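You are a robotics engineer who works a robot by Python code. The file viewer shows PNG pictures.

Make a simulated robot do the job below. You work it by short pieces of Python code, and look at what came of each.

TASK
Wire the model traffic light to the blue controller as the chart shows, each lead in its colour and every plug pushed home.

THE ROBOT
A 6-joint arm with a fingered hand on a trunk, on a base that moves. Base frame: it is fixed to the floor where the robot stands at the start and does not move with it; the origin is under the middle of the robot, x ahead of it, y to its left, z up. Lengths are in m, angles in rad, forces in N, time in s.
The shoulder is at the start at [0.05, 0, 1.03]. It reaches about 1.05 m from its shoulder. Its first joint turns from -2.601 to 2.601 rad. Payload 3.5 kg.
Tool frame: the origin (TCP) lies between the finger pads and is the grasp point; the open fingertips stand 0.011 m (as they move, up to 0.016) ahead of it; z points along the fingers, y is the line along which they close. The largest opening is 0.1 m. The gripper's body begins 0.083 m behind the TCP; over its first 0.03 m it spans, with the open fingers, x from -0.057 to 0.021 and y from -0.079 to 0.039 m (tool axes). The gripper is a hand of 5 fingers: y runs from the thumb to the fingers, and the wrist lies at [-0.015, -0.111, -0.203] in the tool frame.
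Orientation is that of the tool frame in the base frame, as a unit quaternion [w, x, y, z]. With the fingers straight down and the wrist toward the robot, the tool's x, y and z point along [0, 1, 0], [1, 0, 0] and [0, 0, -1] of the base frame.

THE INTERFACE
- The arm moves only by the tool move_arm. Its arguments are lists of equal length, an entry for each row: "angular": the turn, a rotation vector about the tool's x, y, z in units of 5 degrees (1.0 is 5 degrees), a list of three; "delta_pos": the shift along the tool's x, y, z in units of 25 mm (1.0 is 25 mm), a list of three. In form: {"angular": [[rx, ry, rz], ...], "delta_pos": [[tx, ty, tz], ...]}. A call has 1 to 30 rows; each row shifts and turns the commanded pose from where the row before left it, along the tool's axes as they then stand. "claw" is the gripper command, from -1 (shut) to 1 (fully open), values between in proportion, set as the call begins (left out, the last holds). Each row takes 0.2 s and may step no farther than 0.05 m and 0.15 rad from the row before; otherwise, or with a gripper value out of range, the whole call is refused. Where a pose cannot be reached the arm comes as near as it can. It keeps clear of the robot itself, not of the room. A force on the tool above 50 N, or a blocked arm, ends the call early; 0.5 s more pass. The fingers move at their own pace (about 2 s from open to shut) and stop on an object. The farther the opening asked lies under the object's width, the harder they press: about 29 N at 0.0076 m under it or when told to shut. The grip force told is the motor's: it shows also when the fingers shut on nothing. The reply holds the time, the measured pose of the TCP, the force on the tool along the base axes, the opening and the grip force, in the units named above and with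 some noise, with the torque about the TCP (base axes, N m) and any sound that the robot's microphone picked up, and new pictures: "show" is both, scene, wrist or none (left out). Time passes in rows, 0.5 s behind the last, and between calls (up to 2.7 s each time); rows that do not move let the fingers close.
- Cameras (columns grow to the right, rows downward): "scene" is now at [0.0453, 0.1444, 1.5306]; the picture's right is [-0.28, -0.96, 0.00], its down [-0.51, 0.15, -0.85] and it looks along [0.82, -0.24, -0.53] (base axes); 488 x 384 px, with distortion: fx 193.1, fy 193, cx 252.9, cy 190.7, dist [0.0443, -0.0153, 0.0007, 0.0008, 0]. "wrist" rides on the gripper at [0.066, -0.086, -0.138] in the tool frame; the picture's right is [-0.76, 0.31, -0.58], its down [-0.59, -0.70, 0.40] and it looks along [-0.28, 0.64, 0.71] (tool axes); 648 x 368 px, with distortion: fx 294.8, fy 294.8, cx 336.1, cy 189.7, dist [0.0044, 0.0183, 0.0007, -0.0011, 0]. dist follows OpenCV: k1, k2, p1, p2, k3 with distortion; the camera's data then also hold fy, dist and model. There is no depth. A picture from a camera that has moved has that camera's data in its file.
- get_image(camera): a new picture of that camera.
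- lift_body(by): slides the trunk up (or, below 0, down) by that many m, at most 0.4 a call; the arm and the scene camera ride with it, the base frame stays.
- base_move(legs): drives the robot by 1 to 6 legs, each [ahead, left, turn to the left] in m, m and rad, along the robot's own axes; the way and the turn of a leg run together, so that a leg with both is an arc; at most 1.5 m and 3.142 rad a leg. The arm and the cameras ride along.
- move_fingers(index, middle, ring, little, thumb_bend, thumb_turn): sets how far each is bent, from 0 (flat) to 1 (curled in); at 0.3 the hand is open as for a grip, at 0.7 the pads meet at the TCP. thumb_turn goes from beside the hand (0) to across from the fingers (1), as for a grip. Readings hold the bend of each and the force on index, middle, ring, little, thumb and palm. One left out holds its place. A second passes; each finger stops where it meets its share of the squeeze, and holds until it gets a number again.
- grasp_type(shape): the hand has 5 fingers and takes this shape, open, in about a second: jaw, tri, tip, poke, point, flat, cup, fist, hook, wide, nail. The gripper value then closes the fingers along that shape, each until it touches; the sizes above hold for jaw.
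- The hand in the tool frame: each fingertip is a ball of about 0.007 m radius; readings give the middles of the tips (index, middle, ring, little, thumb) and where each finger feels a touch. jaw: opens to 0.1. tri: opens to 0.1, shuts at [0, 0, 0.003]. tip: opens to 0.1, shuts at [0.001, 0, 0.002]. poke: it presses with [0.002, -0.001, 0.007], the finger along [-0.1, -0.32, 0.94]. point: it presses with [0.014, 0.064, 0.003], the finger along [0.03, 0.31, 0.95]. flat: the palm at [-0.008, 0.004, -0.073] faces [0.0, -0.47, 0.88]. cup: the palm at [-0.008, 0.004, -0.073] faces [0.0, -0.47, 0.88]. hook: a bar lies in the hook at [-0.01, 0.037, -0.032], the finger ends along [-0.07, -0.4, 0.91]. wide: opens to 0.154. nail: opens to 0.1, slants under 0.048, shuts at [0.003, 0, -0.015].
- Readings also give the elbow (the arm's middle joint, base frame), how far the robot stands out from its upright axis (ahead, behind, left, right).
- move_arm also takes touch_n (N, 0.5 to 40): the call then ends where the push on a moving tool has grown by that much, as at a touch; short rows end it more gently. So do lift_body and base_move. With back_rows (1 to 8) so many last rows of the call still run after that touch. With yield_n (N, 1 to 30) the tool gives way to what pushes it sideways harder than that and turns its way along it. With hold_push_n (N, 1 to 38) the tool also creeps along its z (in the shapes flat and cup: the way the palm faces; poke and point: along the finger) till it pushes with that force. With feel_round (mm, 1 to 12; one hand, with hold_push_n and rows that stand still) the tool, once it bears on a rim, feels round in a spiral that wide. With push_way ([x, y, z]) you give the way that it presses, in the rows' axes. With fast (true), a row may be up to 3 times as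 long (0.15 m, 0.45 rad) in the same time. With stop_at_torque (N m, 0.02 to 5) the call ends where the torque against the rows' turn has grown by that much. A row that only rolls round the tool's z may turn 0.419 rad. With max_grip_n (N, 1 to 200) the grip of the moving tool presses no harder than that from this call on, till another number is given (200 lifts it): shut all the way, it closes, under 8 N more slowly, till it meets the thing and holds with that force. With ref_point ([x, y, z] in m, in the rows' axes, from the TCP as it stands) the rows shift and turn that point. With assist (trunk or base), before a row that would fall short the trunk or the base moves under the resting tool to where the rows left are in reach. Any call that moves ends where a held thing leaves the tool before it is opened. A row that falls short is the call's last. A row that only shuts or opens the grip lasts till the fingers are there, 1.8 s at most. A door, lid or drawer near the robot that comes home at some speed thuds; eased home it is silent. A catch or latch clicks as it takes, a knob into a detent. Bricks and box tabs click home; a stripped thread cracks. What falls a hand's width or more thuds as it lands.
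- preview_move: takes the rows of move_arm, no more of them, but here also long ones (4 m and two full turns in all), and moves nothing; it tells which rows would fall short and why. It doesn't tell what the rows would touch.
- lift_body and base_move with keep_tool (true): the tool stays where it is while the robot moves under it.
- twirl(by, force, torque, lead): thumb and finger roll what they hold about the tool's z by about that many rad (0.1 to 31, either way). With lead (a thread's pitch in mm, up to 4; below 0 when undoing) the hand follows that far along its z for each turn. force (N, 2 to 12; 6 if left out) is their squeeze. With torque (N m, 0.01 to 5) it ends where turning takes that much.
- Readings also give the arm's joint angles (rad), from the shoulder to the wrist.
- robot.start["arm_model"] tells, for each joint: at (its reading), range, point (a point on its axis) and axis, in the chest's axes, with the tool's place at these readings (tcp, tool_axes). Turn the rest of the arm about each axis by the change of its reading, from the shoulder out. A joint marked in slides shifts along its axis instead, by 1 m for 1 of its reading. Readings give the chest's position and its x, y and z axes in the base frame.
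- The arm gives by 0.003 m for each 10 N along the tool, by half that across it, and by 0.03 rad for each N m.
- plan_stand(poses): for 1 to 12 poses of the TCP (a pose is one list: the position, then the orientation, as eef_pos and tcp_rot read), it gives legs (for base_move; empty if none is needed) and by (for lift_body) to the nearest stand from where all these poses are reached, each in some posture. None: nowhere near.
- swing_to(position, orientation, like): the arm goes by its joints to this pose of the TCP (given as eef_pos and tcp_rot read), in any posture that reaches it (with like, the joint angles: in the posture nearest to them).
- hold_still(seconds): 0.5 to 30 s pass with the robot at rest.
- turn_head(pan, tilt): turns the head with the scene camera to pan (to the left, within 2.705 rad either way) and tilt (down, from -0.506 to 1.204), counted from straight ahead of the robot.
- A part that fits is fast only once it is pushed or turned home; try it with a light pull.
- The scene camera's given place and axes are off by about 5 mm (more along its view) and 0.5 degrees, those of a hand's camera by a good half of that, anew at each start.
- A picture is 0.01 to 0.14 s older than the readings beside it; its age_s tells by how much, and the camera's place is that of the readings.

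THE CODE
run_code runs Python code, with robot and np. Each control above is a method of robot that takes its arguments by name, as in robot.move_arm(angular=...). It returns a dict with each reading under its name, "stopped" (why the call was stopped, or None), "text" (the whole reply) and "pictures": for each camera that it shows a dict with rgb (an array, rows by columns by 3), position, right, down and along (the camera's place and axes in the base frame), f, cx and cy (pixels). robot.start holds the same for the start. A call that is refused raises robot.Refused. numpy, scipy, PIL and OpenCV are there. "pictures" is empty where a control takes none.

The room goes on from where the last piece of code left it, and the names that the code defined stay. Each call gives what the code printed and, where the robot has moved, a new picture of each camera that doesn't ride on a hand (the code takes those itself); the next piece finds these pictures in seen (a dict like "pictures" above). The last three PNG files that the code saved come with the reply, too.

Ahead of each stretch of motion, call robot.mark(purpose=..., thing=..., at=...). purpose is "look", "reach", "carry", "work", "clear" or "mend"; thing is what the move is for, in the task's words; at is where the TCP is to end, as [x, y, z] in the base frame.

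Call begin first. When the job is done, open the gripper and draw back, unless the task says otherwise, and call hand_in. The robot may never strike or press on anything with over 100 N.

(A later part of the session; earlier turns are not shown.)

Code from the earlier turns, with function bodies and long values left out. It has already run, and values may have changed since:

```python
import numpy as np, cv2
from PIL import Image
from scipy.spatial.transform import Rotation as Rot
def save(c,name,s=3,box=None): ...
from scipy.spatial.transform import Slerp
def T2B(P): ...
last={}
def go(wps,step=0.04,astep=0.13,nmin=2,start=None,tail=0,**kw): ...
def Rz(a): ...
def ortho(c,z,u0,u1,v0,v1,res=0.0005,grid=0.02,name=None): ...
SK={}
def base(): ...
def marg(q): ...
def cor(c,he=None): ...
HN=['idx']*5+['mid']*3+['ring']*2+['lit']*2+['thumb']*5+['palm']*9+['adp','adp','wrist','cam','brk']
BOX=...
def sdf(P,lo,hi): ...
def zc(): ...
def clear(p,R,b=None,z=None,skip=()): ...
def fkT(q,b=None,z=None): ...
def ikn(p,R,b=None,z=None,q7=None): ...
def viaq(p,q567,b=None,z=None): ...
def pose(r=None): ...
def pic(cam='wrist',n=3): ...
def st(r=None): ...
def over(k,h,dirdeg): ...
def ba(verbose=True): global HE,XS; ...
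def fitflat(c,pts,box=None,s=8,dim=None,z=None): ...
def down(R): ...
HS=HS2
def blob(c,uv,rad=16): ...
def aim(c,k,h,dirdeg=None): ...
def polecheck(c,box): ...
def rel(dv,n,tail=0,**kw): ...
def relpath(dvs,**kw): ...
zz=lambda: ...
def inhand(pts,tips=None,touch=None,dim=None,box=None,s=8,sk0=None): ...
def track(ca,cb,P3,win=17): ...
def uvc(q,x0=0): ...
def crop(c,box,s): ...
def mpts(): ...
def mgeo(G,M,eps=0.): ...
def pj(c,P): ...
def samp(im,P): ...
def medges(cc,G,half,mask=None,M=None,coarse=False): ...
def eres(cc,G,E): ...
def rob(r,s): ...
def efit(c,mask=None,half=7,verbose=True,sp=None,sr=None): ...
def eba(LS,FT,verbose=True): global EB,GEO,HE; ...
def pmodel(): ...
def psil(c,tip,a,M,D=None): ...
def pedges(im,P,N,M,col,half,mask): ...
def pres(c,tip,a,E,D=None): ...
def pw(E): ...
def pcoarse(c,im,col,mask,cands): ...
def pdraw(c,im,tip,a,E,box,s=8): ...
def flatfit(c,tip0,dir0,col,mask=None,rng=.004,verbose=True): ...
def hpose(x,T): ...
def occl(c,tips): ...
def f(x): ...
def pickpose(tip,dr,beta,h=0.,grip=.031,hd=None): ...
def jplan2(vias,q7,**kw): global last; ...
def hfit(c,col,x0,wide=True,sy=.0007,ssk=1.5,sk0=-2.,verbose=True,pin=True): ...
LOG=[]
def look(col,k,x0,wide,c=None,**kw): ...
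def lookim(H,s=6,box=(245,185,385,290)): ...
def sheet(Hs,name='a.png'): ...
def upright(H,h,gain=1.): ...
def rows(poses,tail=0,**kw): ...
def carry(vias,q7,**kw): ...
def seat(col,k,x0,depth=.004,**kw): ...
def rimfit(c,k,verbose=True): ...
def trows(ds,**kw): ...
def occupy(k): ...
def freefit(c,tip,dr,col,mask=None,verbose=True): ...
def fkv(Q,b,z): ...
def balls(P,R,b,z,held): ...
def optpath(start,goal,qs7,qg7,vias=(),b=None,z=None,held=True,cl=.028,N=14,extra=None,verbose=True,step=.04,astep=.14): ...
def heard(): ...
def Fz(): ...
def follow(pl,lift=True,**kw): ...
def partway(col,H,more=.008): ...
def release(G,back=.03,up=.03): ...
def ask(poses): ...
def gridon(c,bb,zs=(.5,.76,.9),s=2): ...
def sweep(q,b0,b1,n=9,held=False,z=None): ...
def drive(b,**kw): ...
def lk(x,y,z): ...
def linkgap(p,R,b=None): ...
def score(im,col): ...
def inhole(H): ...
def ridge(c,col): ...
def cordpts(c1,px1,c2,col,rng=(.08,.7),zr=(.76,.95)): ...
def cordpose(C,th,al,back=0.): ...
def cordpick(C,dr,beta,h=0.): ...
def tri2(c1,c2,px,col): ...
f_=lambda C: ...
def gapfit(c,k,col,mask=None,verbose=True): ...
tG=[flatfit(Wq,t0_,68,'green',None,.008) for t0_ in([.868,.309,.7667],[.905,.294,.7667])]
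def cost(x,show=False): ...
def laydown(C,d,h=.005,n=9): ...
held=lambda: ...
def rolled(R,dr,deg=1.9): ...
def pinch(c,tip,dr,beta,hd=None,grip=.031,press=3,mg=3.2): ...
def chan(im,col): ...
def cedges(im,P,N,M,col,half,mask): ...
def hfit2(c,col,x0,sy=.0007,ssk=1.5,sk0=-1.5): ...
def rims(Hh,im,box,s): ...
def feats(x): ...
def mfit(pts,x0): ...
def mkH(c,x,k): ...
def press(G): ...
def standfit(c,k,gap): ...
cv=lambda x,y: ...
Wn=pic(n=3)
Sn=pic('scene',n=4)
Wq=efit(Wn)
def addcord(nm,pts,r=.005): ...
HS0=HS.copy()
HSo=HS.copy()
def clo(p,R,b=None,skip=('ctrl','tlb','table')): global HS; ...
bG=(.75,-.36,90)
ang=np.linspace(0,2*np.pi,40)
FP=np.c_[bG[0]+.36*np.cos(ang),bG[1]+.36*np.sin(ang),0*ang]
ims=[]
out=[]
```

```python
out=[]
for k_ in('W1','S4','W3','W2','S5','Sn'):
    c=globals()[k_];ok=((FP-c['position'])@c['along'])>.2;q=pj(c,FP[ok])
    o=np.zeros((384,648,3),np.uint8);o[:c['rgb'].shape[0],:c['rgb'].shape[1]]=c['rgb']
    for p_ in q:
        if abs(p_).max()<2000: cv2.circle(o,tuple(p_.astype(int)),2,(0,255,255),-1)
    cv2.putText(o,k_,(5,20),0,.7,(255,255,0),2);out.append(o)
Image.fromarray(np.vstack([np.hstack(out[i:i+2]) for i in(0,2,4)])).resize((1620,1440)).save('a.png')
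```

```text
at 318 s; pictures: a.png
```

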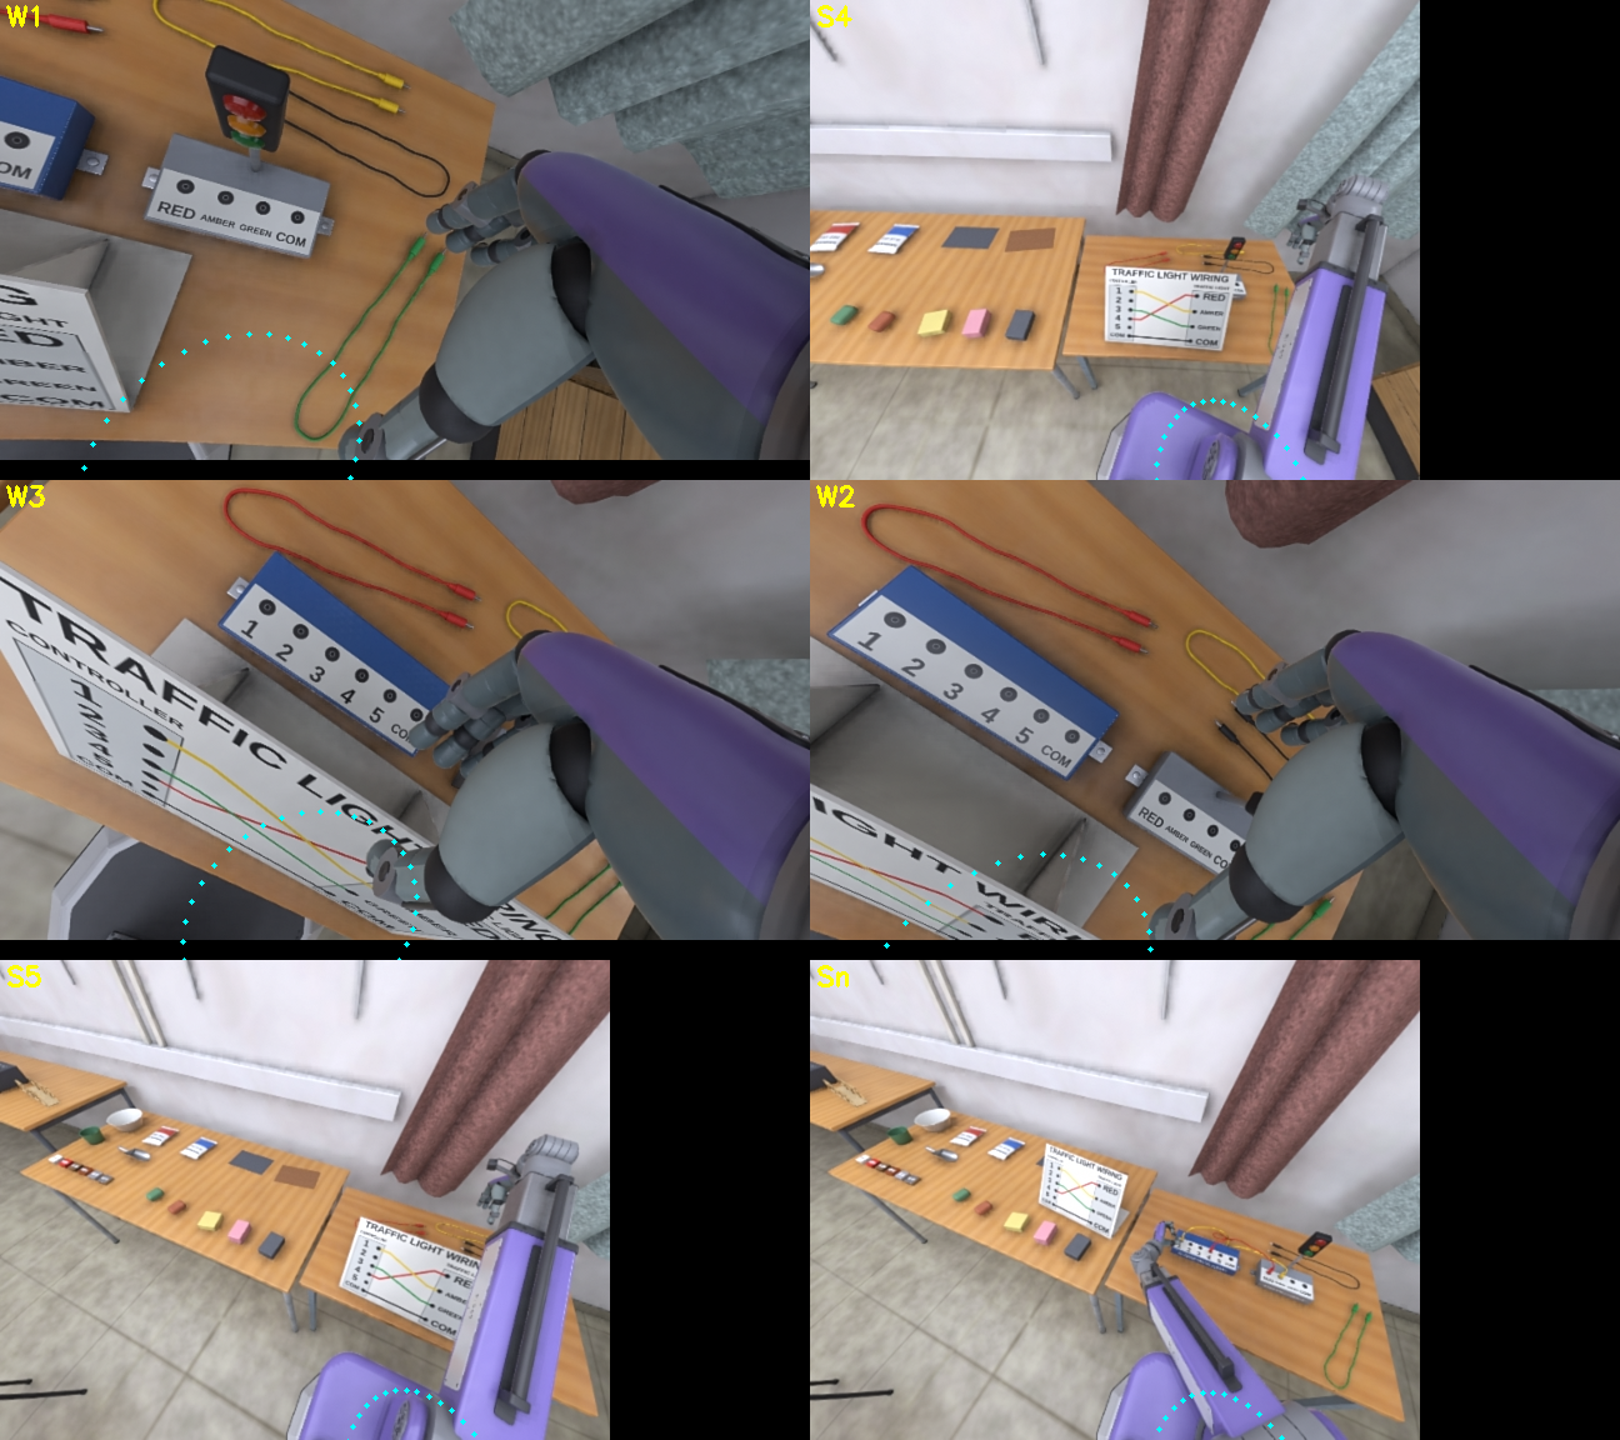

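```python
tA,dA=tG[0][0],tG[0][1];pP,RP=pickpose(tA,dA,23.5,.013)
pM=pP+[-.01,-.065,.16];qM=ikn(pM,RP,bG);print(qM.round(2));b0=base();pm0=fkT(qM,b0);print(pm0[0])
pl1=optpath(pose(),pm0,last['joint angles'][6],qM[6],held=False,cl=.03,verbose=2)
sweep(qM,b0,bG,7)
```

```text
[-0.08  1.37  0.    0.02 -0.76 -1.44  2.35]
[0.5295 0.2606 0.9271]
opt rows 22 margin 0.063 clear [('ctrl', 0.058, 11), ('plug4', 0.059, 10), ('plug1', 0.042, 0), ('y1_0', 0.029, 0), ('y1_1', 0.032, 1), ('y1_2', 0.056, 4), ('r4_0', 0.04, 10), ('r4_1', 0.03, 8), ('r4_2', 0.033, 9), ('rR_0', 0.057, 17), ('rR_1', 0.036, 16), ('rR_2', 0.031, 13), ('rR_3', 0.042, 11), ('yA_1', 0.06, 19), ('yA_2', 0.048, 16), ('yA_3', 0.059, 11)]
   [0.208 0.268 0.877] [ 0.14  0.05 -0.99] [0.13 0.06 0.94] [-0.74  1.04  0.04 -1.71 -0.95  0.65]
   [0.231 0.252 0.901] [ 0.02  0.06 -1.  ] [0.13 0.06 0.97] [-0.74  1.09  0.03 -1.59 -1.06  0.71]
   [0.281 0.245 0.913] [-0.11  0.12 -0.99] [0.15 0.07 0.99] [-0.68  1.12  0.02 -1.48 -1.17  0.82]
   [0.34  0.246 0.916] [-0.21  0.23 -0.95] [0.18 0.1  1.01] [-0.58  1.15  0.02 -1.41 -1.25  0.96]
   [0.395 0.258 0.905] [-0.25  0.41 -0.87] [0.22 0.14 0.99] [-0.47  1.13  0.03 -1.42 -1.29  1.18]
   [0.434 0.271 0.885] [-0.28  0.61 -0.74] [0.25 0.16 0.98] [-0.39  1.1   0.04 -1.43 -1.3   1.45]
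   [0.462 0.267 0.882] [-0.29  0.77 -0.57] [0.28 0.16 0.98] [-0.33  1.11  0.03 -1.38 -1.29  1.69]
   [0.484 0.259 0.889] [-0.25  0.89 -0.39] [0.31 0.16 1.  ] [-0.27  1.14  0.02 -1.28 -1.29  1.86]
   [0.501 0.257 0.898] [-0.14  0.96 -0.23] [0.33 0.18 1.03] [-0.22  1.2   0.01 -1.15 -1.31  2.  ]
   [0.514 0.258 0.908] [ 0.03  0.99 -0.11] [0.35 0.19 1.06] [-0.17  1.26  0.02 -1.01 -1.35  2.13]
   [0.524 0.259 0.919] [ 0.23  0.97 -0.02] [0.37 0.21 1.09] [-0.12  1.32  0.02 -0.87 -1.4   2.25]
   [0.529 0.261 0.927] [0.38 0.92 0.03] [0.39 0.22 1.11] [-0.08  1.37  0.02 -0.76 -1.44  2.35]
   [ 0.432 -0.321 90.298] [0.53  0.261 0.927] [(0.051, 'rR_1', 'thumb'), (0.055, 'rR_2', 'thumb')] legs 0.515
   [ 0.485 -0.328 90.248] [0.583 0.254 0.927] [(0.044, 'head', 'idx'), (0.052, 'rR_1', 'thumb')] legs 0.553
   [ 0.538 -0.334 90.199] [0.637 0.248 0.927] [(0.028, 'head', 'thumb'), (0.046, 'pole', 'thumb')] legs 0.518
   [ 0.591 -0.34  90.149] [0.69  0.241 0.927] [(0.022, 'head', 'cam'), (0.053, 'pole', 'thumb')] legs 0.486
   [ 0.644 -0.347 90.099] [0.744 0.235 0.927] [(0.027, 'head', 'cam'), (0.088, 'pole', 'thumb')] legs 0.459
   [ 0.697 -0.353 90.05 ] [0.797 0.228 0.927] [(0.065, 'head', 'cam'), (0.134, 'pole', 'thumb')] legs 0.436
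   [ 0.75 -0.36 90.  ] [0.851 0.221 0.927] [(0.09, 'head', 'wrist'), (0.159, 'pole', 'wrist')] legs 0.419
at 318 s; pictures: none, as the robot has not moved
```

```python
bG=(.75,-.375,90);pM=pP+[-.01,-.088,.215];qM=ikn(pM,RP,bG);print(qM.round(2));pm0=fkT(qM,b0)
pl1=optpath(pose(),pm0,last['joint angles'][6],qM[6],held=False,cl=.045,verbose=1)
sweep(qM,b0,bG,9)
```

```text
[-0.08  1.47  0.    0.01 -0.75 -1.52  2.28]
opt rows 22 margin 0.043 clear [('plug1', 0.042, 0), ('y1_0', 0.029, 0), ('y1_1', 0.033, 0)]
   [ 0.432 -0.321 90.298] [0.53  0.253 0.982] [(0.073, 'head', 'idx'), (0.102, 'pole', 'idx')] legs 0.515
   [ 0.472 -0.328 90.261] [0.57  0.246 0.982] [(0.056, 'head', 'idx'), (0.084, 'pole', 'idx')] legs 0.549
   [ 0.511 -0.335 90.224] [0.61  0.239 0.982] [(0.046, 'head', 'thumb'), (0.074, 'pole', 'thumb')] legs 0.537
   [ 0.551 -0.341 90.186] [0.65  0.232 0.982] [(0.042, 'head', 'thumb'), (0.07, 'pole', 'thumb')] legs 0.513
   [ 0.591 -0.348 90.149] [0.69  0.226 0.982] [(0.049, 'head', 'thumb'), (0.079, 'pole', 'thumb')] legs 0.492
   [ 0.631 -0.355 90.112] [0.73  0.219 0.982] [(0.07, 'head', 'thumb'), (0.101, 'pole', 'thumb')] legs 0.473
   [ 0.671 -0.361 90.075] [0.77  0.212 0.982] [(0.092, 'head', 'cam'), (0.131, 'pole', 'thumb')] legs 0.456
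   [ 0.71  -0.368 90.037] [0.81  0.205 0.982] [(0.116, 'head', 'cam'), (0.166, 'pole', 'thumb')] legs 0.443
   [ 0.75  -0.375 90.   ] [0.851 0.198 0.982] [(0.135, 'head', 'wrist'), (0.203, 'pole', 'thumb')] legs 0.433
at 318 s; pictures: none, as the robot has not moved
```

```python
robot.mark(purpose='reach',thing='left plug of the green lead',at=T2B(pP).tolist())
r=follow(pl1,lift=False,claw=-.55);st()
if not r['stopped']:
    drive(bG)
    Wn=pic(n=3);save(Wn,'a.png',2)
```

```text
stop None t 323.1 p [0.5309 0.2521 0.9804] rd [0.9 1.1 0.5] F [-0.   0.3  0.1] w 0.0229 gf 0.0 ff [0.0, 0.0, 0.0, 0.1, 0.0, 0.0] q [-0.079, 1.471, 0.0, 0.009, -0.754, -1.515, 2.285]
stop None t 325.5 p [0.8531 0.1984 0.9806] rd [1.2 1.7 0.3] F [-0.3  0.3 -0.3] w 0.0229 gf 0.1 ff [0.1, 0.0, 0.0, 0.0, 0.0, 0.1] q [-0.077, 1.473, 0.0, 0.009, -0.752, -1.515, 2.281]
base [ 0.7515 -0.376  90.2409] 1.209
at 325 s; pictures: scene, a.png
```

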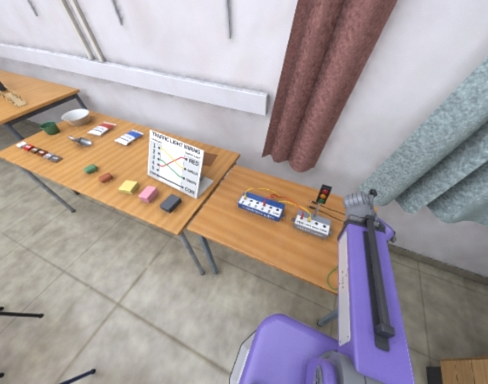

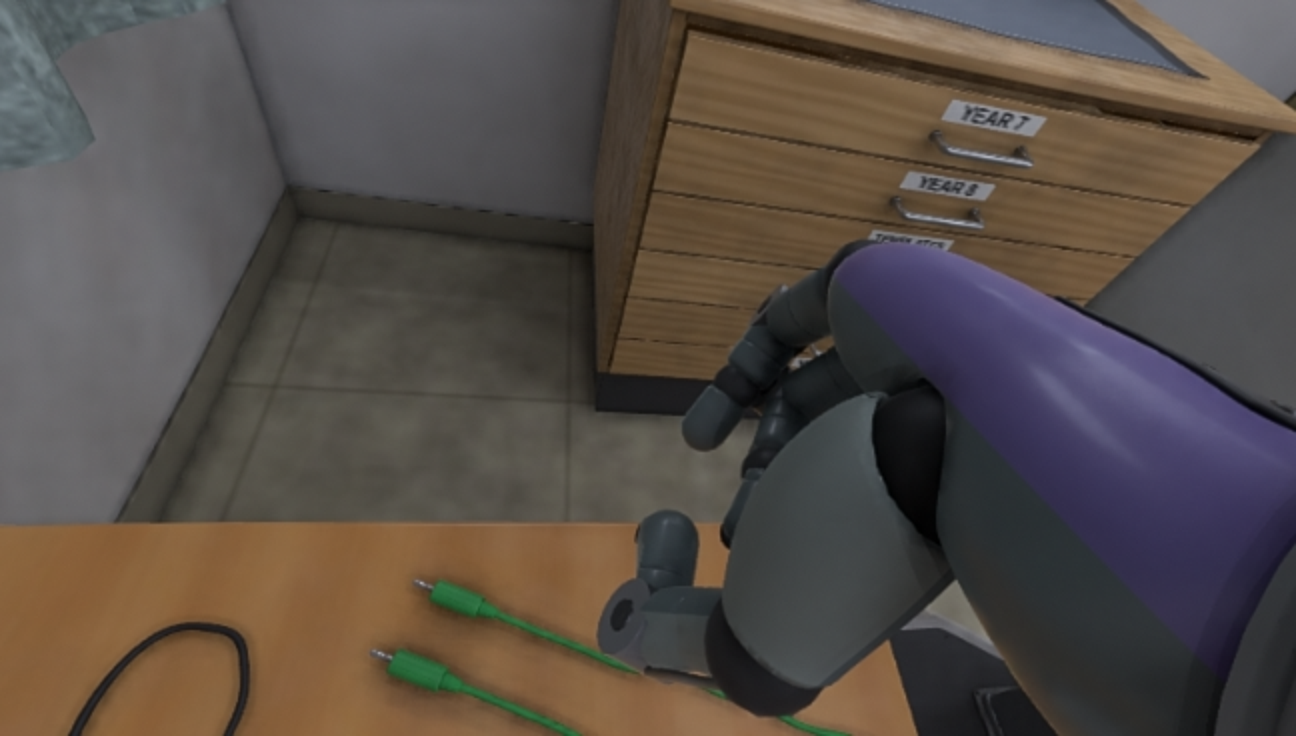

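```python
Wq=cor(Wn);tA,dA,E=flatfit(Wq,tG[0][0],65.3,'green',None,.006);tB,dB,E=flatfit(Wq,tG[1][0],65.5,'green',None,.006)
assert np.linalg.norm(tA-tG[0][0])<.007
pP,RP=pickpose(tA,dA,23.5,.014)
pl2=optpath(pose(),(pP,RP),last['joint angles'][6],2.5,held=False,cl=.03,step=.035)
r=follow(pl2,lift=False,claw=-.58);st()
Wa=cor(pic(n=3));t_,d_,E=flatfit(Wa,tA,dA,'green',occl(Wa,Wa['tips']),.004);ff=freefit(Wa,t_,d_,'green')
Image.fromarray(pdraw(Wa,Wa['rgb'],t_,Rz(d_)@[1.,0,0],E,(245,165,385,290),8)).save('a.png');save(Wa,'b.png',2)
```

```text
flat tip [0.8706 0.3109 0.7666] dir 66.5 n [44 10  5  7  3] mean res [0.08, -0.0, 0.78, 0.15, 0.13]
flat tip [0.9069 0.2951 0.7666] dir 66.8 n [44 10  5  7  3] mean res [0.16, 0.03, -0.08, 0.02, -0.34]
opt rows 8 margin 0.049 clear [('table', 0.015, 8), ('head', 0.038, 8)]
stop None t 327.4 p [0.8589 0.2852 0.7676] rd [2.6 0.6 0.5] F [ 0.4 -0.3 -0.1] w 0.0215 gf 0.0 ff [0.0, 0.1, 0.1, 0.0, 0.0, 0.0] q [-0.052, 1.141, 0.0, 0.147, -0.803, -1.243, 2.485]
flat tip [0.8701 0.3114 0.7666] dir 64.3 n [26 10  2  8  3] mean res [-0.53, -0.12, 0.03, 0.8, 0.87]
free tip [0.8704 0.311  0.7655] centre h 7.3 dir 62.2 pitch -4.4 n [27 10  2  9  3] inl 0.49
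at 327 s; pictures: scene, a.png, b.png
```

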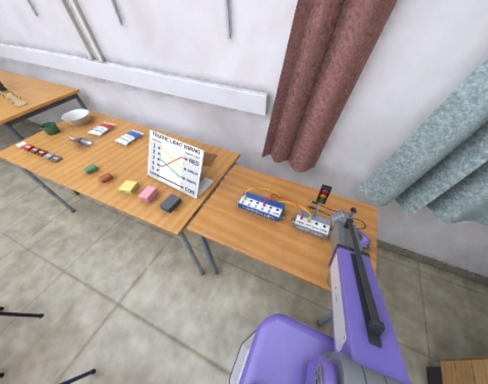

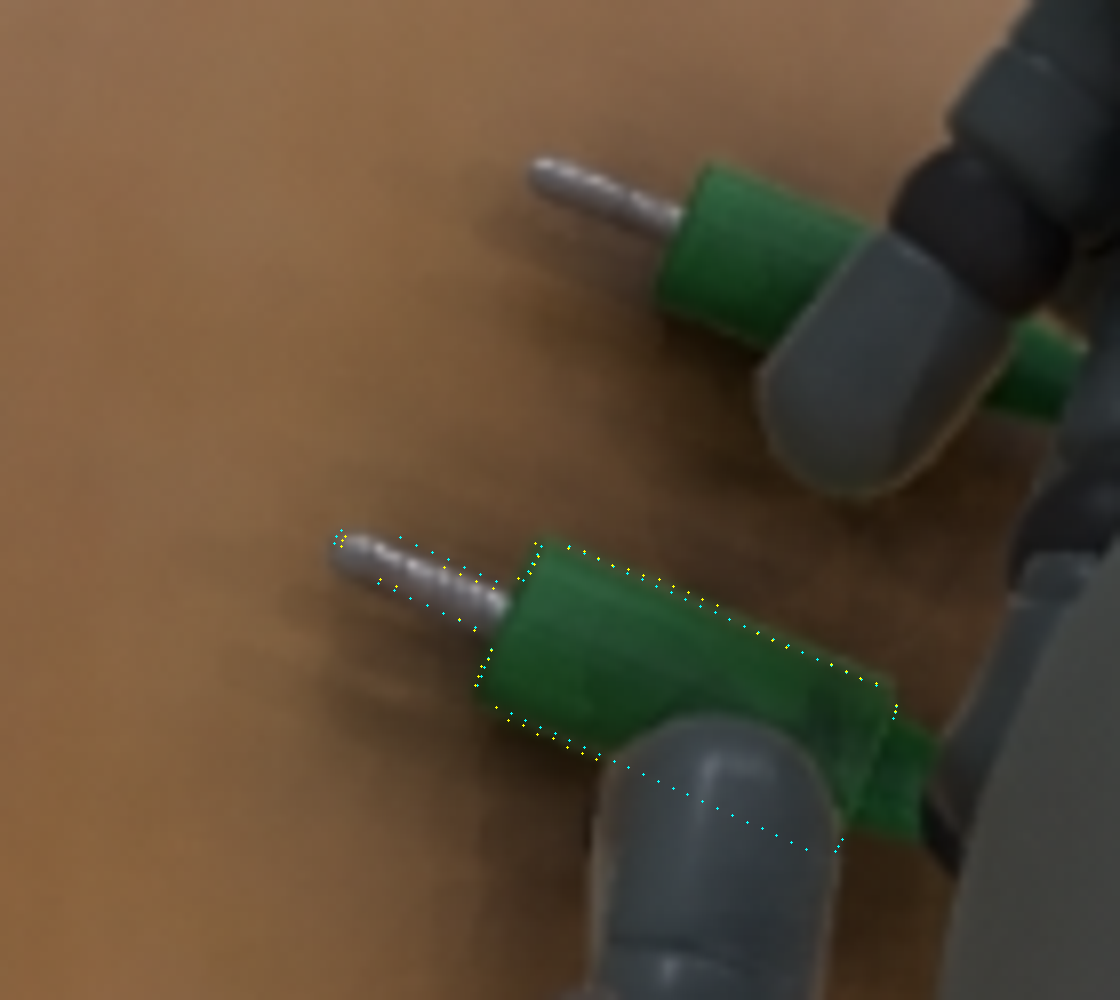

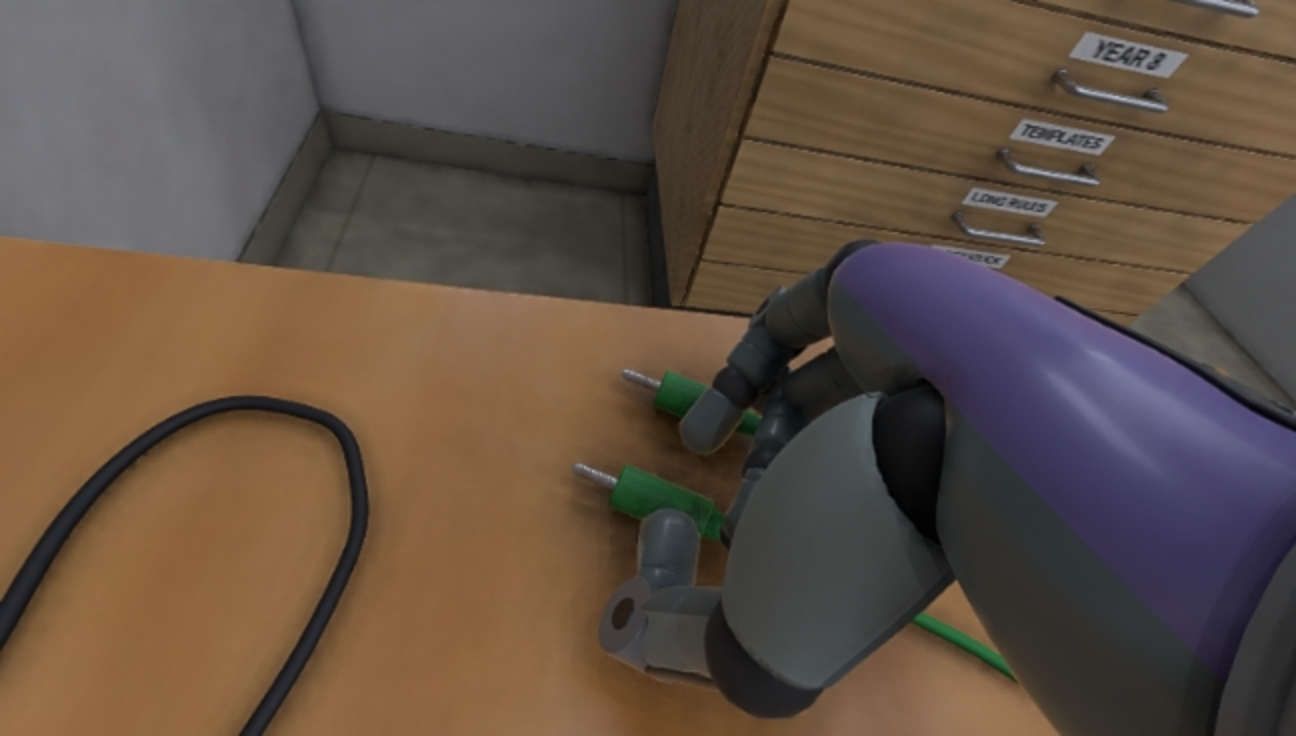

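```python
t2=np.array([.8701,.3112,t_[2]]);d2=65.3
tg1=over('GRN',.017,118);pS,RS=pickpose(t2,d2,23.5,.014)
plA=optpath((pS,RS),tg1,ikn(pS,RS)[6],ikn(*tg1)[6],verbose=2,cl=.022)
```

```text
opt rows 20 margin 0.02 clear [('table', 0.013, 0), ('tlb', 0.015, 20), ('pole', 0.029, 20), ('head', 0.033, 1), ('plugRED', 0.053, 20), ('plugAMB', 0.02, 20), ('rR_0', 0.052, 20), ('rR_1', 0.058, 20), ('yA_0', 0.017, 20), ('yA_1', 0.023, 20), ('yA_2', 0.053, 20)]
   [0.87  0.313 0.781] [0.39 0.92 0.03] [0.72 0.25 0.95] [-0.05  1.14  0.15 -0.8  -1.26  2.5 ]
   [0.857 0.309 0.794] [ 0.5   0.86 -0.04] [0.73 0.26 0.98] [-0.04  1.2   0.15 -0.61 -1.33  2.51]
   [0.839 0.304 0.805] [ 0.62  0.77 -0.15] [0.74 0.27 1.02] [-0.01  1.26  0.15 -0.38 -1.4   2.55]
   [0.82  0.298 0.813] [ 0.7   0.66 -0.28] [0.76 0.28 1.04] [ 0.02  1.3   0.15 -0.15 -1.45  2.6 ]
   [0.799 0.292 0.819] [ 0.73  0.53 -0.43] [0.79 0.28 1.05] [ 0.06  1.32  0.15  0.08 -1.48  2.67]
   [0.775 0.287 0.824] [ 0.7   0.41 -0.58] [0.81 0.27 1.06] [ 0.1   1.32  0.14  0.3  -1.49  2.75]
   [0.75  0.283 0.829] [ 0.62  0.29 -0.72] [0.83 0.26 1.05] [ 0.14  1.3   0.13  0.53 -1.47  2.83]
   [0.723 0.279 0.834] [ 0.5   0.19 -0.85] [0.84 0.24 1.03] [ 0.16  1.27  0.12  0.76 -1.43  2.9 ]
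   [0.695 0.278 0.837] [ 0.34  0.11 -0.94] [0.85 0.22 1.01] [ 0.17  1.22  0.11  0.99 -1.37  2.95]
   [0.665 0.277 0.834] [ 0.15  0.04 -0.99] [0.84 0.2  0.97] [ 0.17  1.15  0.1   1.24 -1.28  2.98]
   [0.642 0.278 0.822] [ 0.  0. -1.] [0.82 0.18 0.94] [ 0.14  1.08  0.1   1.44 -1.21  2.98]
at 327 s; pictures: none, as the robot has not moved
```

```python
tg1=over('GRN',.016,120);pS,RS=pickpose(t2,d2,22.5,.014)
plA=optpath((pS,RS),tg1,ikn(pS,RS)[6],ikn(*tg1)[6],verbose=1,cl=.022,astep=.145)
n0=len(LOG);G=None;done=False;H=None
if pinch(Wa,t2,d2,22.5,mg=3.6,press=3):
    robot.mark(purpose='carry',thing='green plug to socket GREEN',at=T2B(tg1[0]).tolist())
    follow(plA);st()
    if held(): H=look('green','GRN',[.031,.003,.0005,69,-1.5],True,sk0=-1.5)
if H: Image.fromarray(rims(H,np.clip(H['im']*1.4,0,255).astype(np.uint8),(275,200,375,275),14)).save('a.png');save(H['c'],'b.png',2)
else: save(pic(n=1),'b.png',2)
```

```text
opt rows 45 margin -0.082 clear [('table', -0.04, 23), ('tlb', 0.014, 45), ('pole', 0.029, 45), ('head', 0.034, 0), ('plugRED', 0.053, 45), ('plugAMB', 0.02, 45), ('rR_0', 0.053, 45), ('rR_1', 0.058, 45), ('yA_0', 0.018, 45), ('yA_1', 0.024, 45), ('yA_2', 0.054, 45)]
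stop None t 328.6 p [0.8598 0.286  0.7546] rd [2.2 1.5 0.6] F [-0.5 -0.7 -1. ] w 0.0215 gf 0.1 ff [0.1, 0.0, 0.1, 0.0, 0.3, 0.0] q [-0.059, 1.126, 0.0, 0.161, -0.815, -1.281, 2.496]
stop None t 329.2 p [0.8604 0.286  0.7545] rd [2.3 1.5 0.4] F [-0.   0.1  2.2] w 0.0215 gf 0.1 ff [0.1, 0.1, 0.0, 0.0, 1.2, 0.0] q [-0.058, 1.126, 0.0, 0.162, -0.815, -1.279, 2.496]
stop None t 331.0 p [0.8607 0.285  0.7531] rd [-0.   1.6 -0.6] F [ 0.2 -0.2  3.4] w 0.008 gf 3.7 ff [4.4, 0.0, 0.0, 0.0, 5.2, 0.0] q [-0.059, 1.124, 0.0, 0.162, -0.815, -1.279, 2.498]
stop None t 336.8 p [0.7558 0.1549 0.7572] rd [2.5 0.2 0.3] F [ 0.6  0.2 -0.3] w 0.0074 gf 3.1 ff [2.7, 0.0, 0.1, 0.0, 2.8, 0.0] q [-0.25, 1.093, 0.0, 0.084, -0.548, -1.478, 3.002]
    ['out of reach, approached as far as the arm can: row 9 (row 9: joint 6 at its end (1 is at the shoulder); short by 0.01 m and 0.157 rad)']
hfit tip [30.8 -2.7 -1.6] grip,out,side [30.6  2.9 -0.4] al,sk [68.  -2.1] n [24 10  6  8  1] res [-0.14, 0.0, -0.01, 0.01, 1.02] inl 0.8
efit n 0 inl nan med nan tcp shift [0. 0. 0.] rot [0. 0. 0.]
  t 336.8 tip-socket [ 133.5 -104.4  -33.7] axis [0.733 0.679 0.04 ] tilt 92.3 ok False w 0.0074 ff [2.7, 0.0, 0.1, 0.0, 2.8, 0.0] F [ 0.6  0.2 -0.3] stop None ['out of reach, approached as far as the arm can: row 9 (row 9: joint 6 at its end (1 is at the shoulder); short by 0.01 m and 0.157 rad)']
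at 337 s; pictures: scene, a.png, b.png
```

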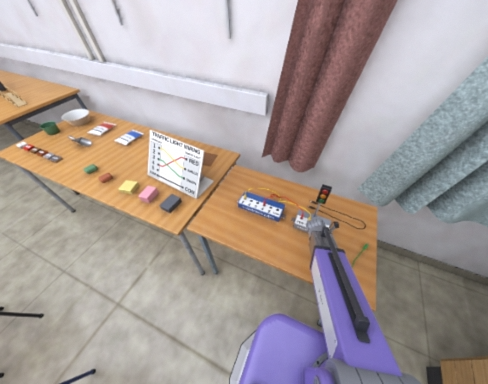

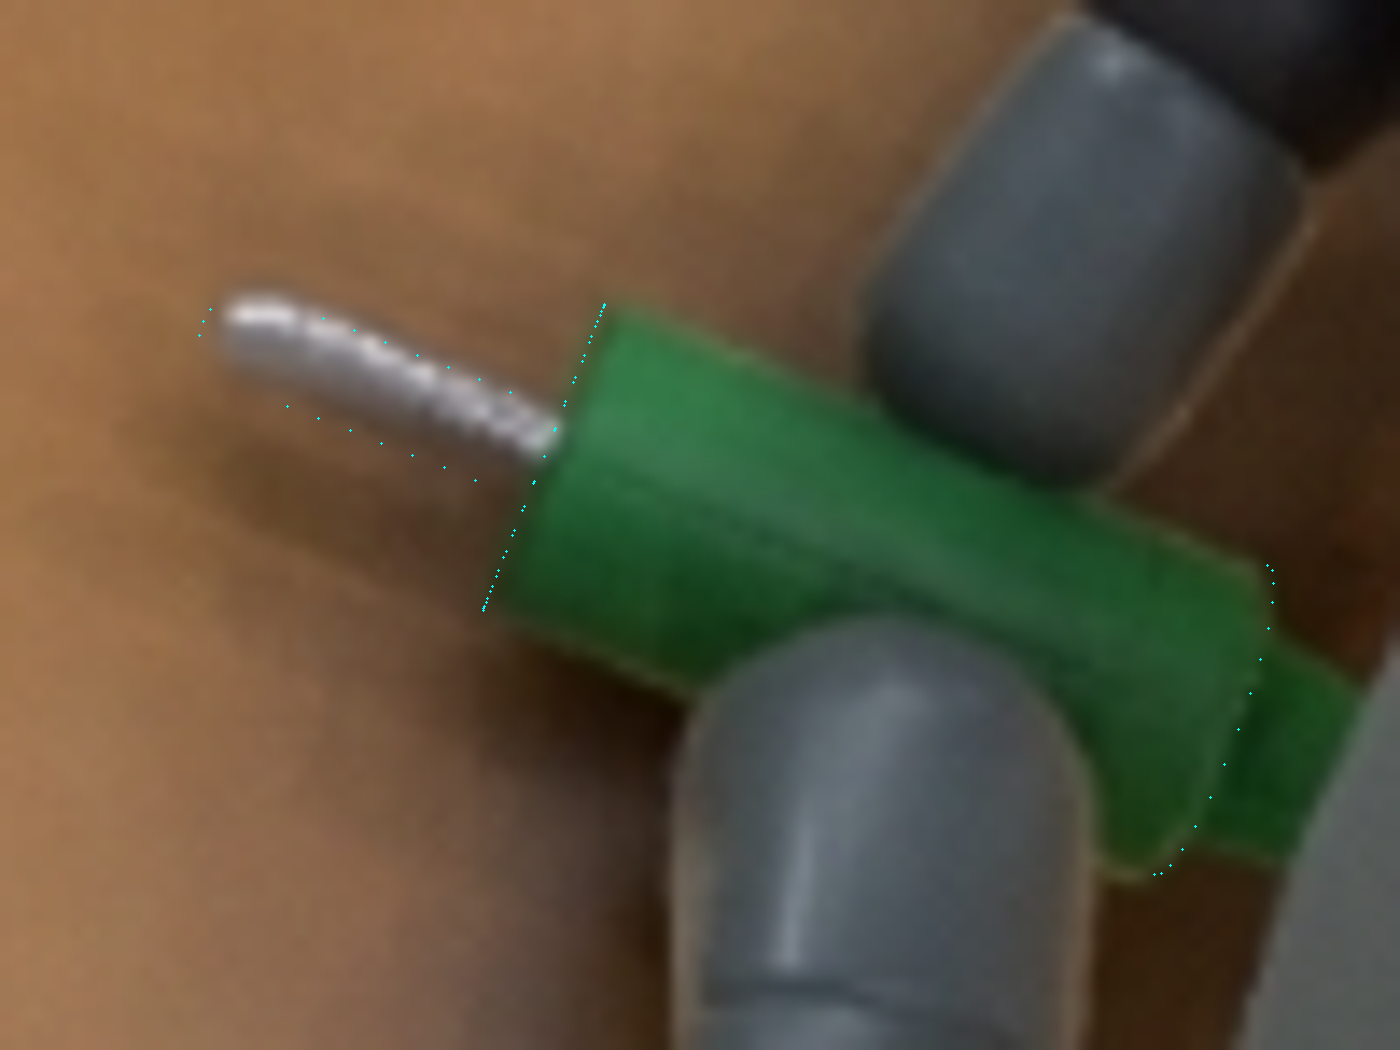

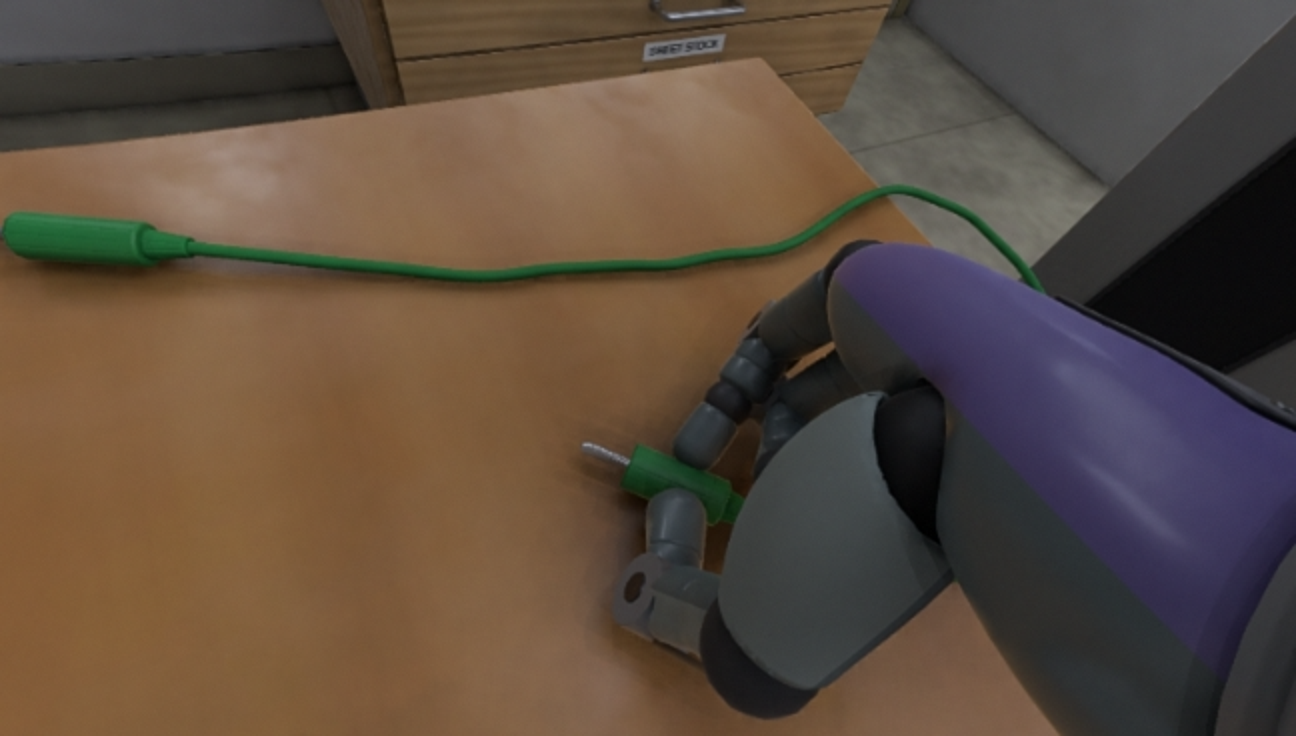

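```python
def vet(pl,q7,held=True,b=None,nmax=34,minc=.008,show=True):
    """refuse a plan that is long, near a limit or near anything"""
    P,Rs=pl;b=base() if b is None else b;Q=[]
    for p,R in zip(P,Rs): q=ikn(p,R,b,None,q7);q7=q[6];Q.append(q)
    Q=np.array(Q);X,rr=balls(P,Rs,b,zc(),held);D={k:(sdf(X.reshape(-1,3),*v).reshape(X.shape[:2])-rr).min(1) for k,v in BOX.items()}
    lim={k:min(minc,d[0]-.001,d[-1]-.001) for k,d in D.items()};bad=[k for k,d in D.items() if d.min()<lim[k]]
    m=min(marg(q) for q in Q);jump=abs(np.diff(Q,axis=0)).max()
    ok=len(P)-1<=nmax and m>-1e-3 and not bad and jump<.35
    if show or not ok: print('vet',ok,'rows',len(P)-1,'margin',round(m,3),'jump',round(jump,2),'bad',bad)
    return ok
p0,R0=pose();print(R0.round(2),Wn['tips'][[0,4]])
TIPc=H['tip'];tg1=over('GRN',.016,120);print(ikn(*tg1).round(2))
qs=ikn(p0+[0,0,.014],R0,q7=3.);print(qs.round(3))
vs=[viaq(np.array([.745,.185,.845]),(.1,-1.5,2.92)),viaq(np.array([.70,.235,.875]),(.8,-1.4,2.95)),(tg1[0]+[.004,-.004,.014],Slerp([0,1],Rot.from_matrix([R0,tg1[1]]))(.97).as_matrix(),2.95)]
plA=optpath((p0+[0,0,.014],R0),tg1,3.,2.98,vias=vs[:2],verbose=2,cl=.022,astep=.145);vet(plA,3.)
```

```text
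[[ 0.72  0.65  0.24]
 [ 0.56 -0.75  0.35]
 [ 0.41 -0.12 -0.91]] [[ 0.0027  0.0192 -0.0141]
 [ 0.002  -0.0193 -0.015 ]]
[ 0.15  1.08  0.    0.1   1.42 -1.24  2.98]
[-0.251  1.112  0.     0.079 -0.546 -1.496  2.996]
opt rows 17 margin 0.006 clear [('table', 0.017, 0), ('tlb', 0.014, 17), ('pole', 0.029, 17), ('head', 0.041, 16), ('plugRED', 0.053, 17), ('plugAMB', 0.02, 17), ('rR_0', 0.053, 17), ('rR_1', 0.058, 17), ('yA_0', 0.018, 17), ('yA_1', 0.024, 17), ('yA_2', 0.054, 17)]
   [0.778 0.174 0.785] [0.73 0.68 0.04] [0.62 0.16 0.96] [-0.25  1.11  0.08 -0.55 -1.5   3.  ]
   [0.771 0.181 0.797] [ 0.8   0.59 -0.07] [0.65 0.18 1.  ] [-0.2   1.18  0.07 -0.38 -1.49  2.98]
   [0.761 0.19  0.808] [ 0.84  0.48 -0.25] [0.69 0.19 1.03] [-0.12  1.24  0.07 -0.14 -1.48  2.97]
   [0.748 0.199 0.815] [ 0.83  0.36 -0.43] [0.73 0.2  1.05] [-0.04  1.28  0.07  0.09 -1.47  2.97]
   [0.732 0.21  0.821] [ 0.76  0.26 -0.6 ] [0.76 0.21 1.05] [ 0.03  1.29  0.08  0.33 -1.45  2.98]
   [0.714 0.222 0.827] [ 0.63  0.17 -0.76] [0.8  0.2  1.05] [ 0.09  1.27  0.08  0.57 -1.42  2.99]
   [0.694 0.237 0.833] [ 0.47  0.09 -0.88] [0.82 0.2  1.03] [ 0.14  1.24  0.08  0.82 -1.38  2.99]
   [0.672 0.254 0.835] [ 0.27  0.05 -0.96] [0.83 0.19 1.  ] [ 0.16  1.19  0.09  1.08 -1.33  3.  ]
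   [0.649 0.273 0.827] [ 0.05  0.01 -1.  ] [0.83 0.19 0.95] [ 0.15  1.11  0.1   1.35 -1.26  2.99]
vet True rows 17 margin 0.006 jump 0.13 bad []
at 337 s; pictures: none, as the robot has not moved
```

```python
def capq7(pl,q7,cap=2.93,b=None):
    P,Rs=[],[]
    for i,(p,R) in enumerate(zip(*pl)):
        q=ikn(p,R,b,None,q7);q7=q[6];q[6]=min(q[6],max(cap,3.0-.025*i));p,R=fkT(q,b);P.append(p);Rs.append(R)
    return np.array(P),np.array(Rs)
plA2=capq7(plA,3.);print((plA2[0][-1]+plA2[1][-1]@TIPc-SK['GRN']).round(4));assert vet(plA2,3.)
robot.mark(purpose='carry',thing='green plug to socket GREEN',at=T2B(tg1[0]).tolist())
n0=len(LOG);x0=H['x'];H=None;follow(plA2);st()
if held(): H=look('green','GRN',x0,True,sk0=-1.5)
if H: Image.fromarray(rims(H,np.clip(H['im']*1.4,0,255).astype(np.uint8),(255,190,375,275),12)).save('a.png');save(H['c'],'b.png',2)
else: save(pic(n=1),'b.png',2)
```

```text
[0.0023 0.0029 0.0192]
vet True rows 17 margin 0.006 jump 0.13 bad []
stop None t 341.1 p [0.637  0.2904 0.8552] rd [ 1.1  0.7 -3.2] F [-0.2  0.2  0.1] w 0.0059 gf 2.8 ff [3.8, 0.0, 0.0, 0.0, 3.6, 0.0] q [0.148, 1.086, 0.0, 0.103, 1.419, -1.244, 2.922]
hfit tip [30.4 -0.2 -0.3] grip,out,side [30.2  6.7  2.1] al,sk [73.7 -2.7] n [20 10  6 14  3] res [-0.18, -0.02, 0.12, 0.15, 0.13] inl 1.0
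efit n 285 inl 0.92 med 0.11 tcp shift [ 0.2  0.5 -2. ] rot [-1.2 -0.3  0.1]
  t 341.1 tip-socket [ 0.6  3.7 19.6] axis [ 0.078 -0.028 -0.997] tilt 4.8 ok True w 0.0059 ff [3.8, 0.0, 0.0, 0.0, 3.6, 0.0] F [-0.2  0.2  0.1] stop None []
at 341 s; pictures: scene, a.png, b.png
```

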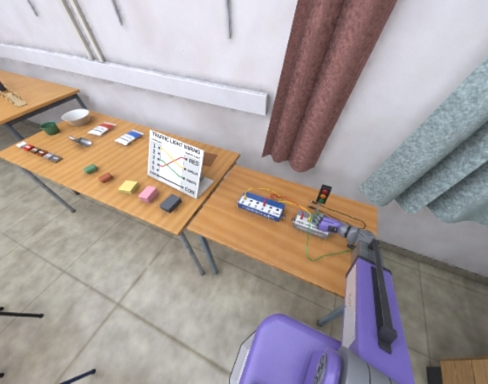

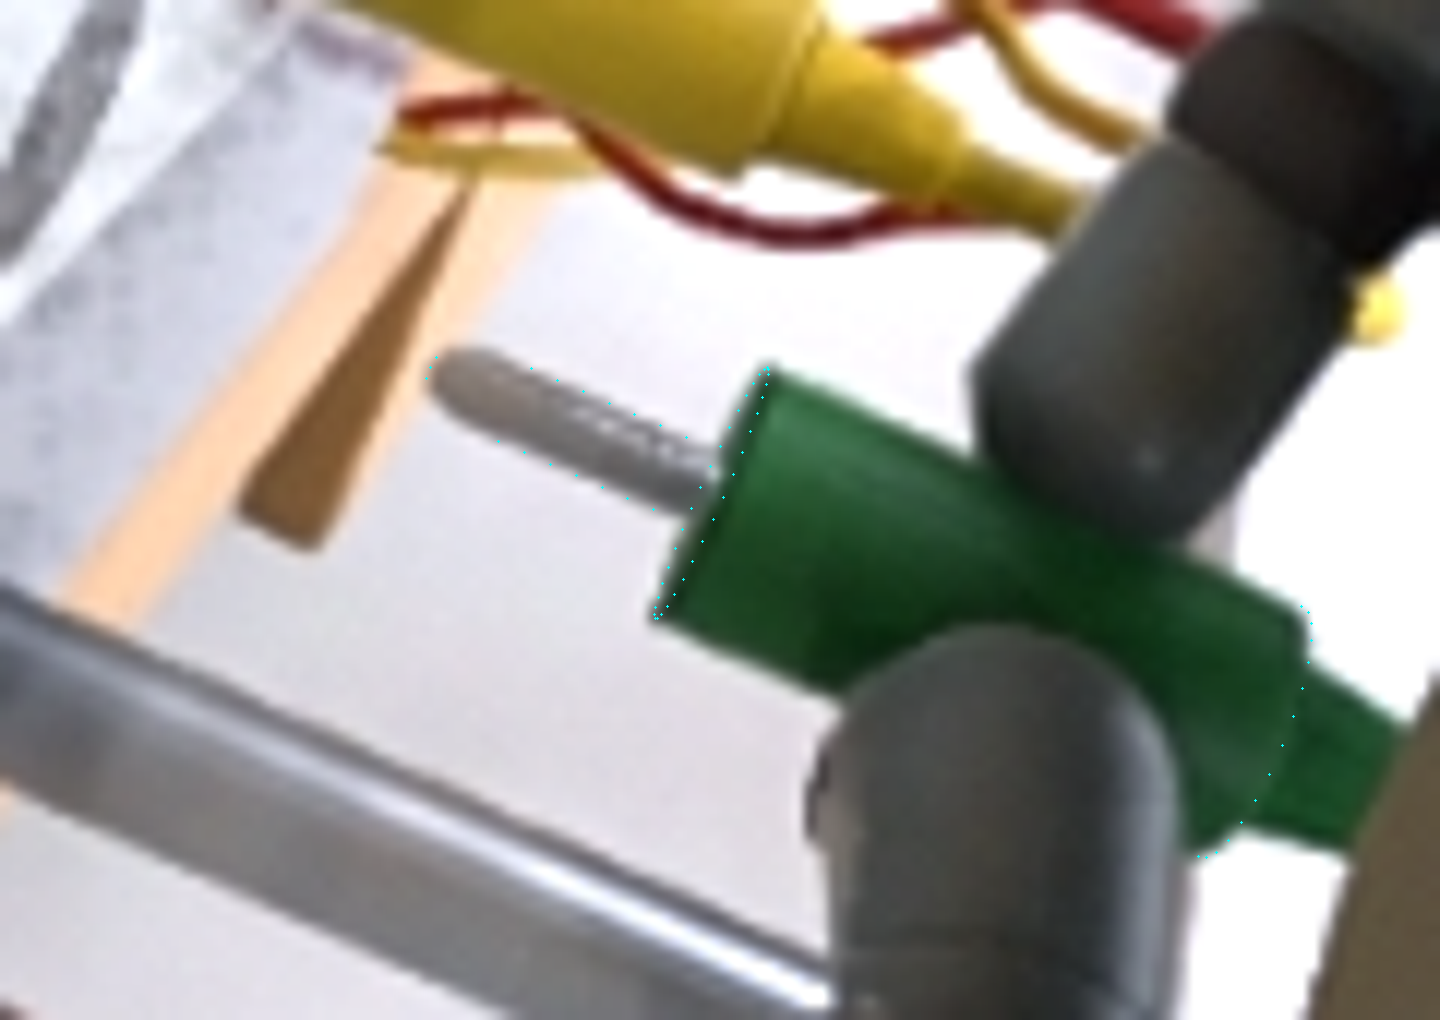

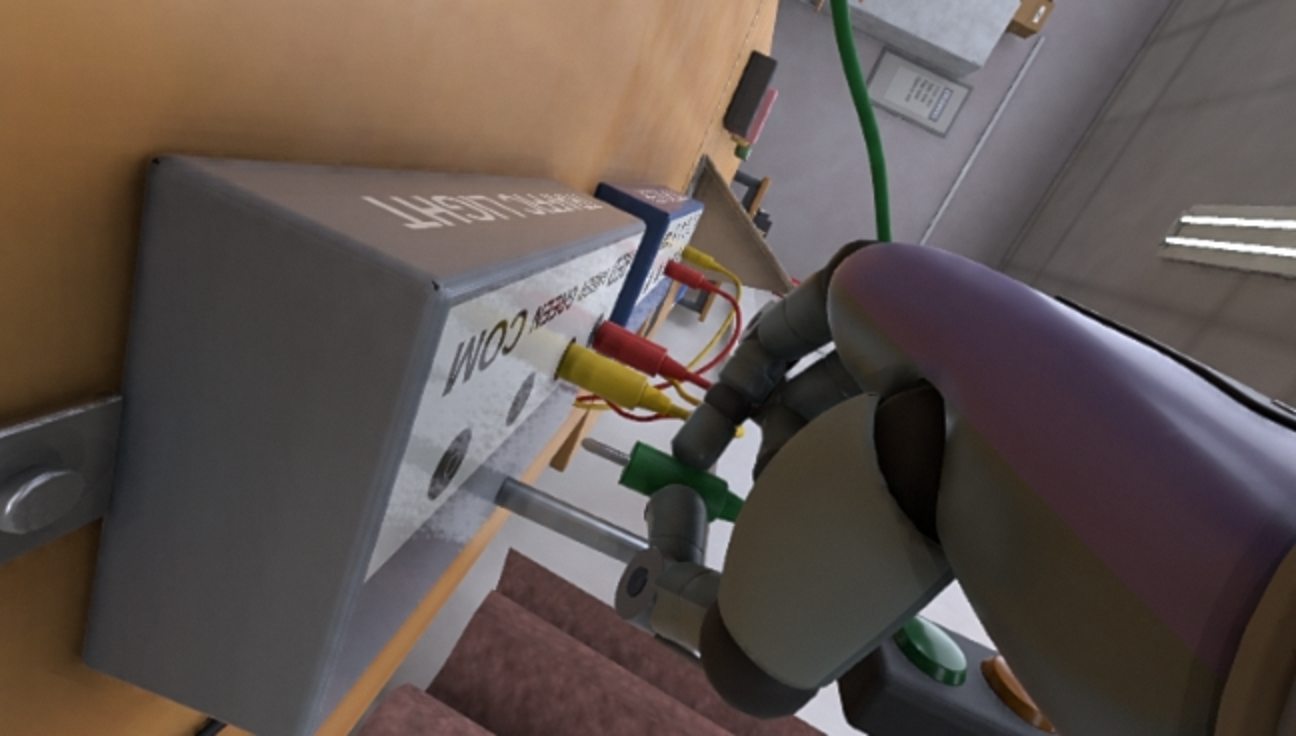

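```python
def seat2(H,col,depth=.004,**kw):
    k=H['k'];p,R=upright(H,.004);go([(p+[0,0,max(0,(H['off'][2]-.004)*.35)],R),(p,R)],start=(H['p'],H['R']),step=.007,astep=.08)
    H=look(col,k,H['x'],False,**kw)
    if not(H['ok'] and np.hypot(*H['off'][:2])<.004 and H['tilt']<5 and H['off'][2]>.0005): return H,False
    p,R=upright(H,0,0);h=H['off'][2];zs=np.r_[h-.0005,np.arange(h-.0015,-depth,-.0012),-depth]
    rows([(H['p'],H['R'])]+[(p+[0,0,z_],R) for z_ in zs],touch_n=2.5)
    H=look(col,k,H['x'],False,pin=False,**kw);return H,True
p,R=upright(H,-.012);print(ikn(p,R).round(2),clo(p,R,skip=())[:4])
H,done=seat2(H,'green',sk0=-2);G=None
if done and inhole(H): G=partway('green',H,.0085)
sheet(LOG[n0+1:]);save(pic(n=1),'b.png',2)
```

```text
[ 0.17  1.01  0.    0.12  1.51 -1.29  2.82] [(0.007, 'tlb', 'thumb'), (0.014, 'table', 'cam'), (0.015, 'plugAMB', 'idx'), (0.02, 'yA_0', 'idx')]
hfit tip [30.5 -0.  -0.1] grip,out,side [30.7  5.8  1.5] al,sk [71.7 -1.3] n [20 10  6 14  3] res [-0.16, 0.03, 0.15, 0.09, -0.13] inl 1.0
efit n 261 inl 0.74 med 0.26 tcp shift [-0.   0.4 -0.8] rot [-3.1 -0.2 -5.4]
  t 342.4 tip-socket [-0.3 -0.4  5.1] axis [-0.036  0.01  -0.999] tilt 2.2 ok False w 0.0059 ff [3.6, 0.1, 0.0, 0.1, 3.6, 0.1] F [ 0.1 -0.1 -0.7] stop None []
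at 342 s; pictures: scene, a.png, b.png
```

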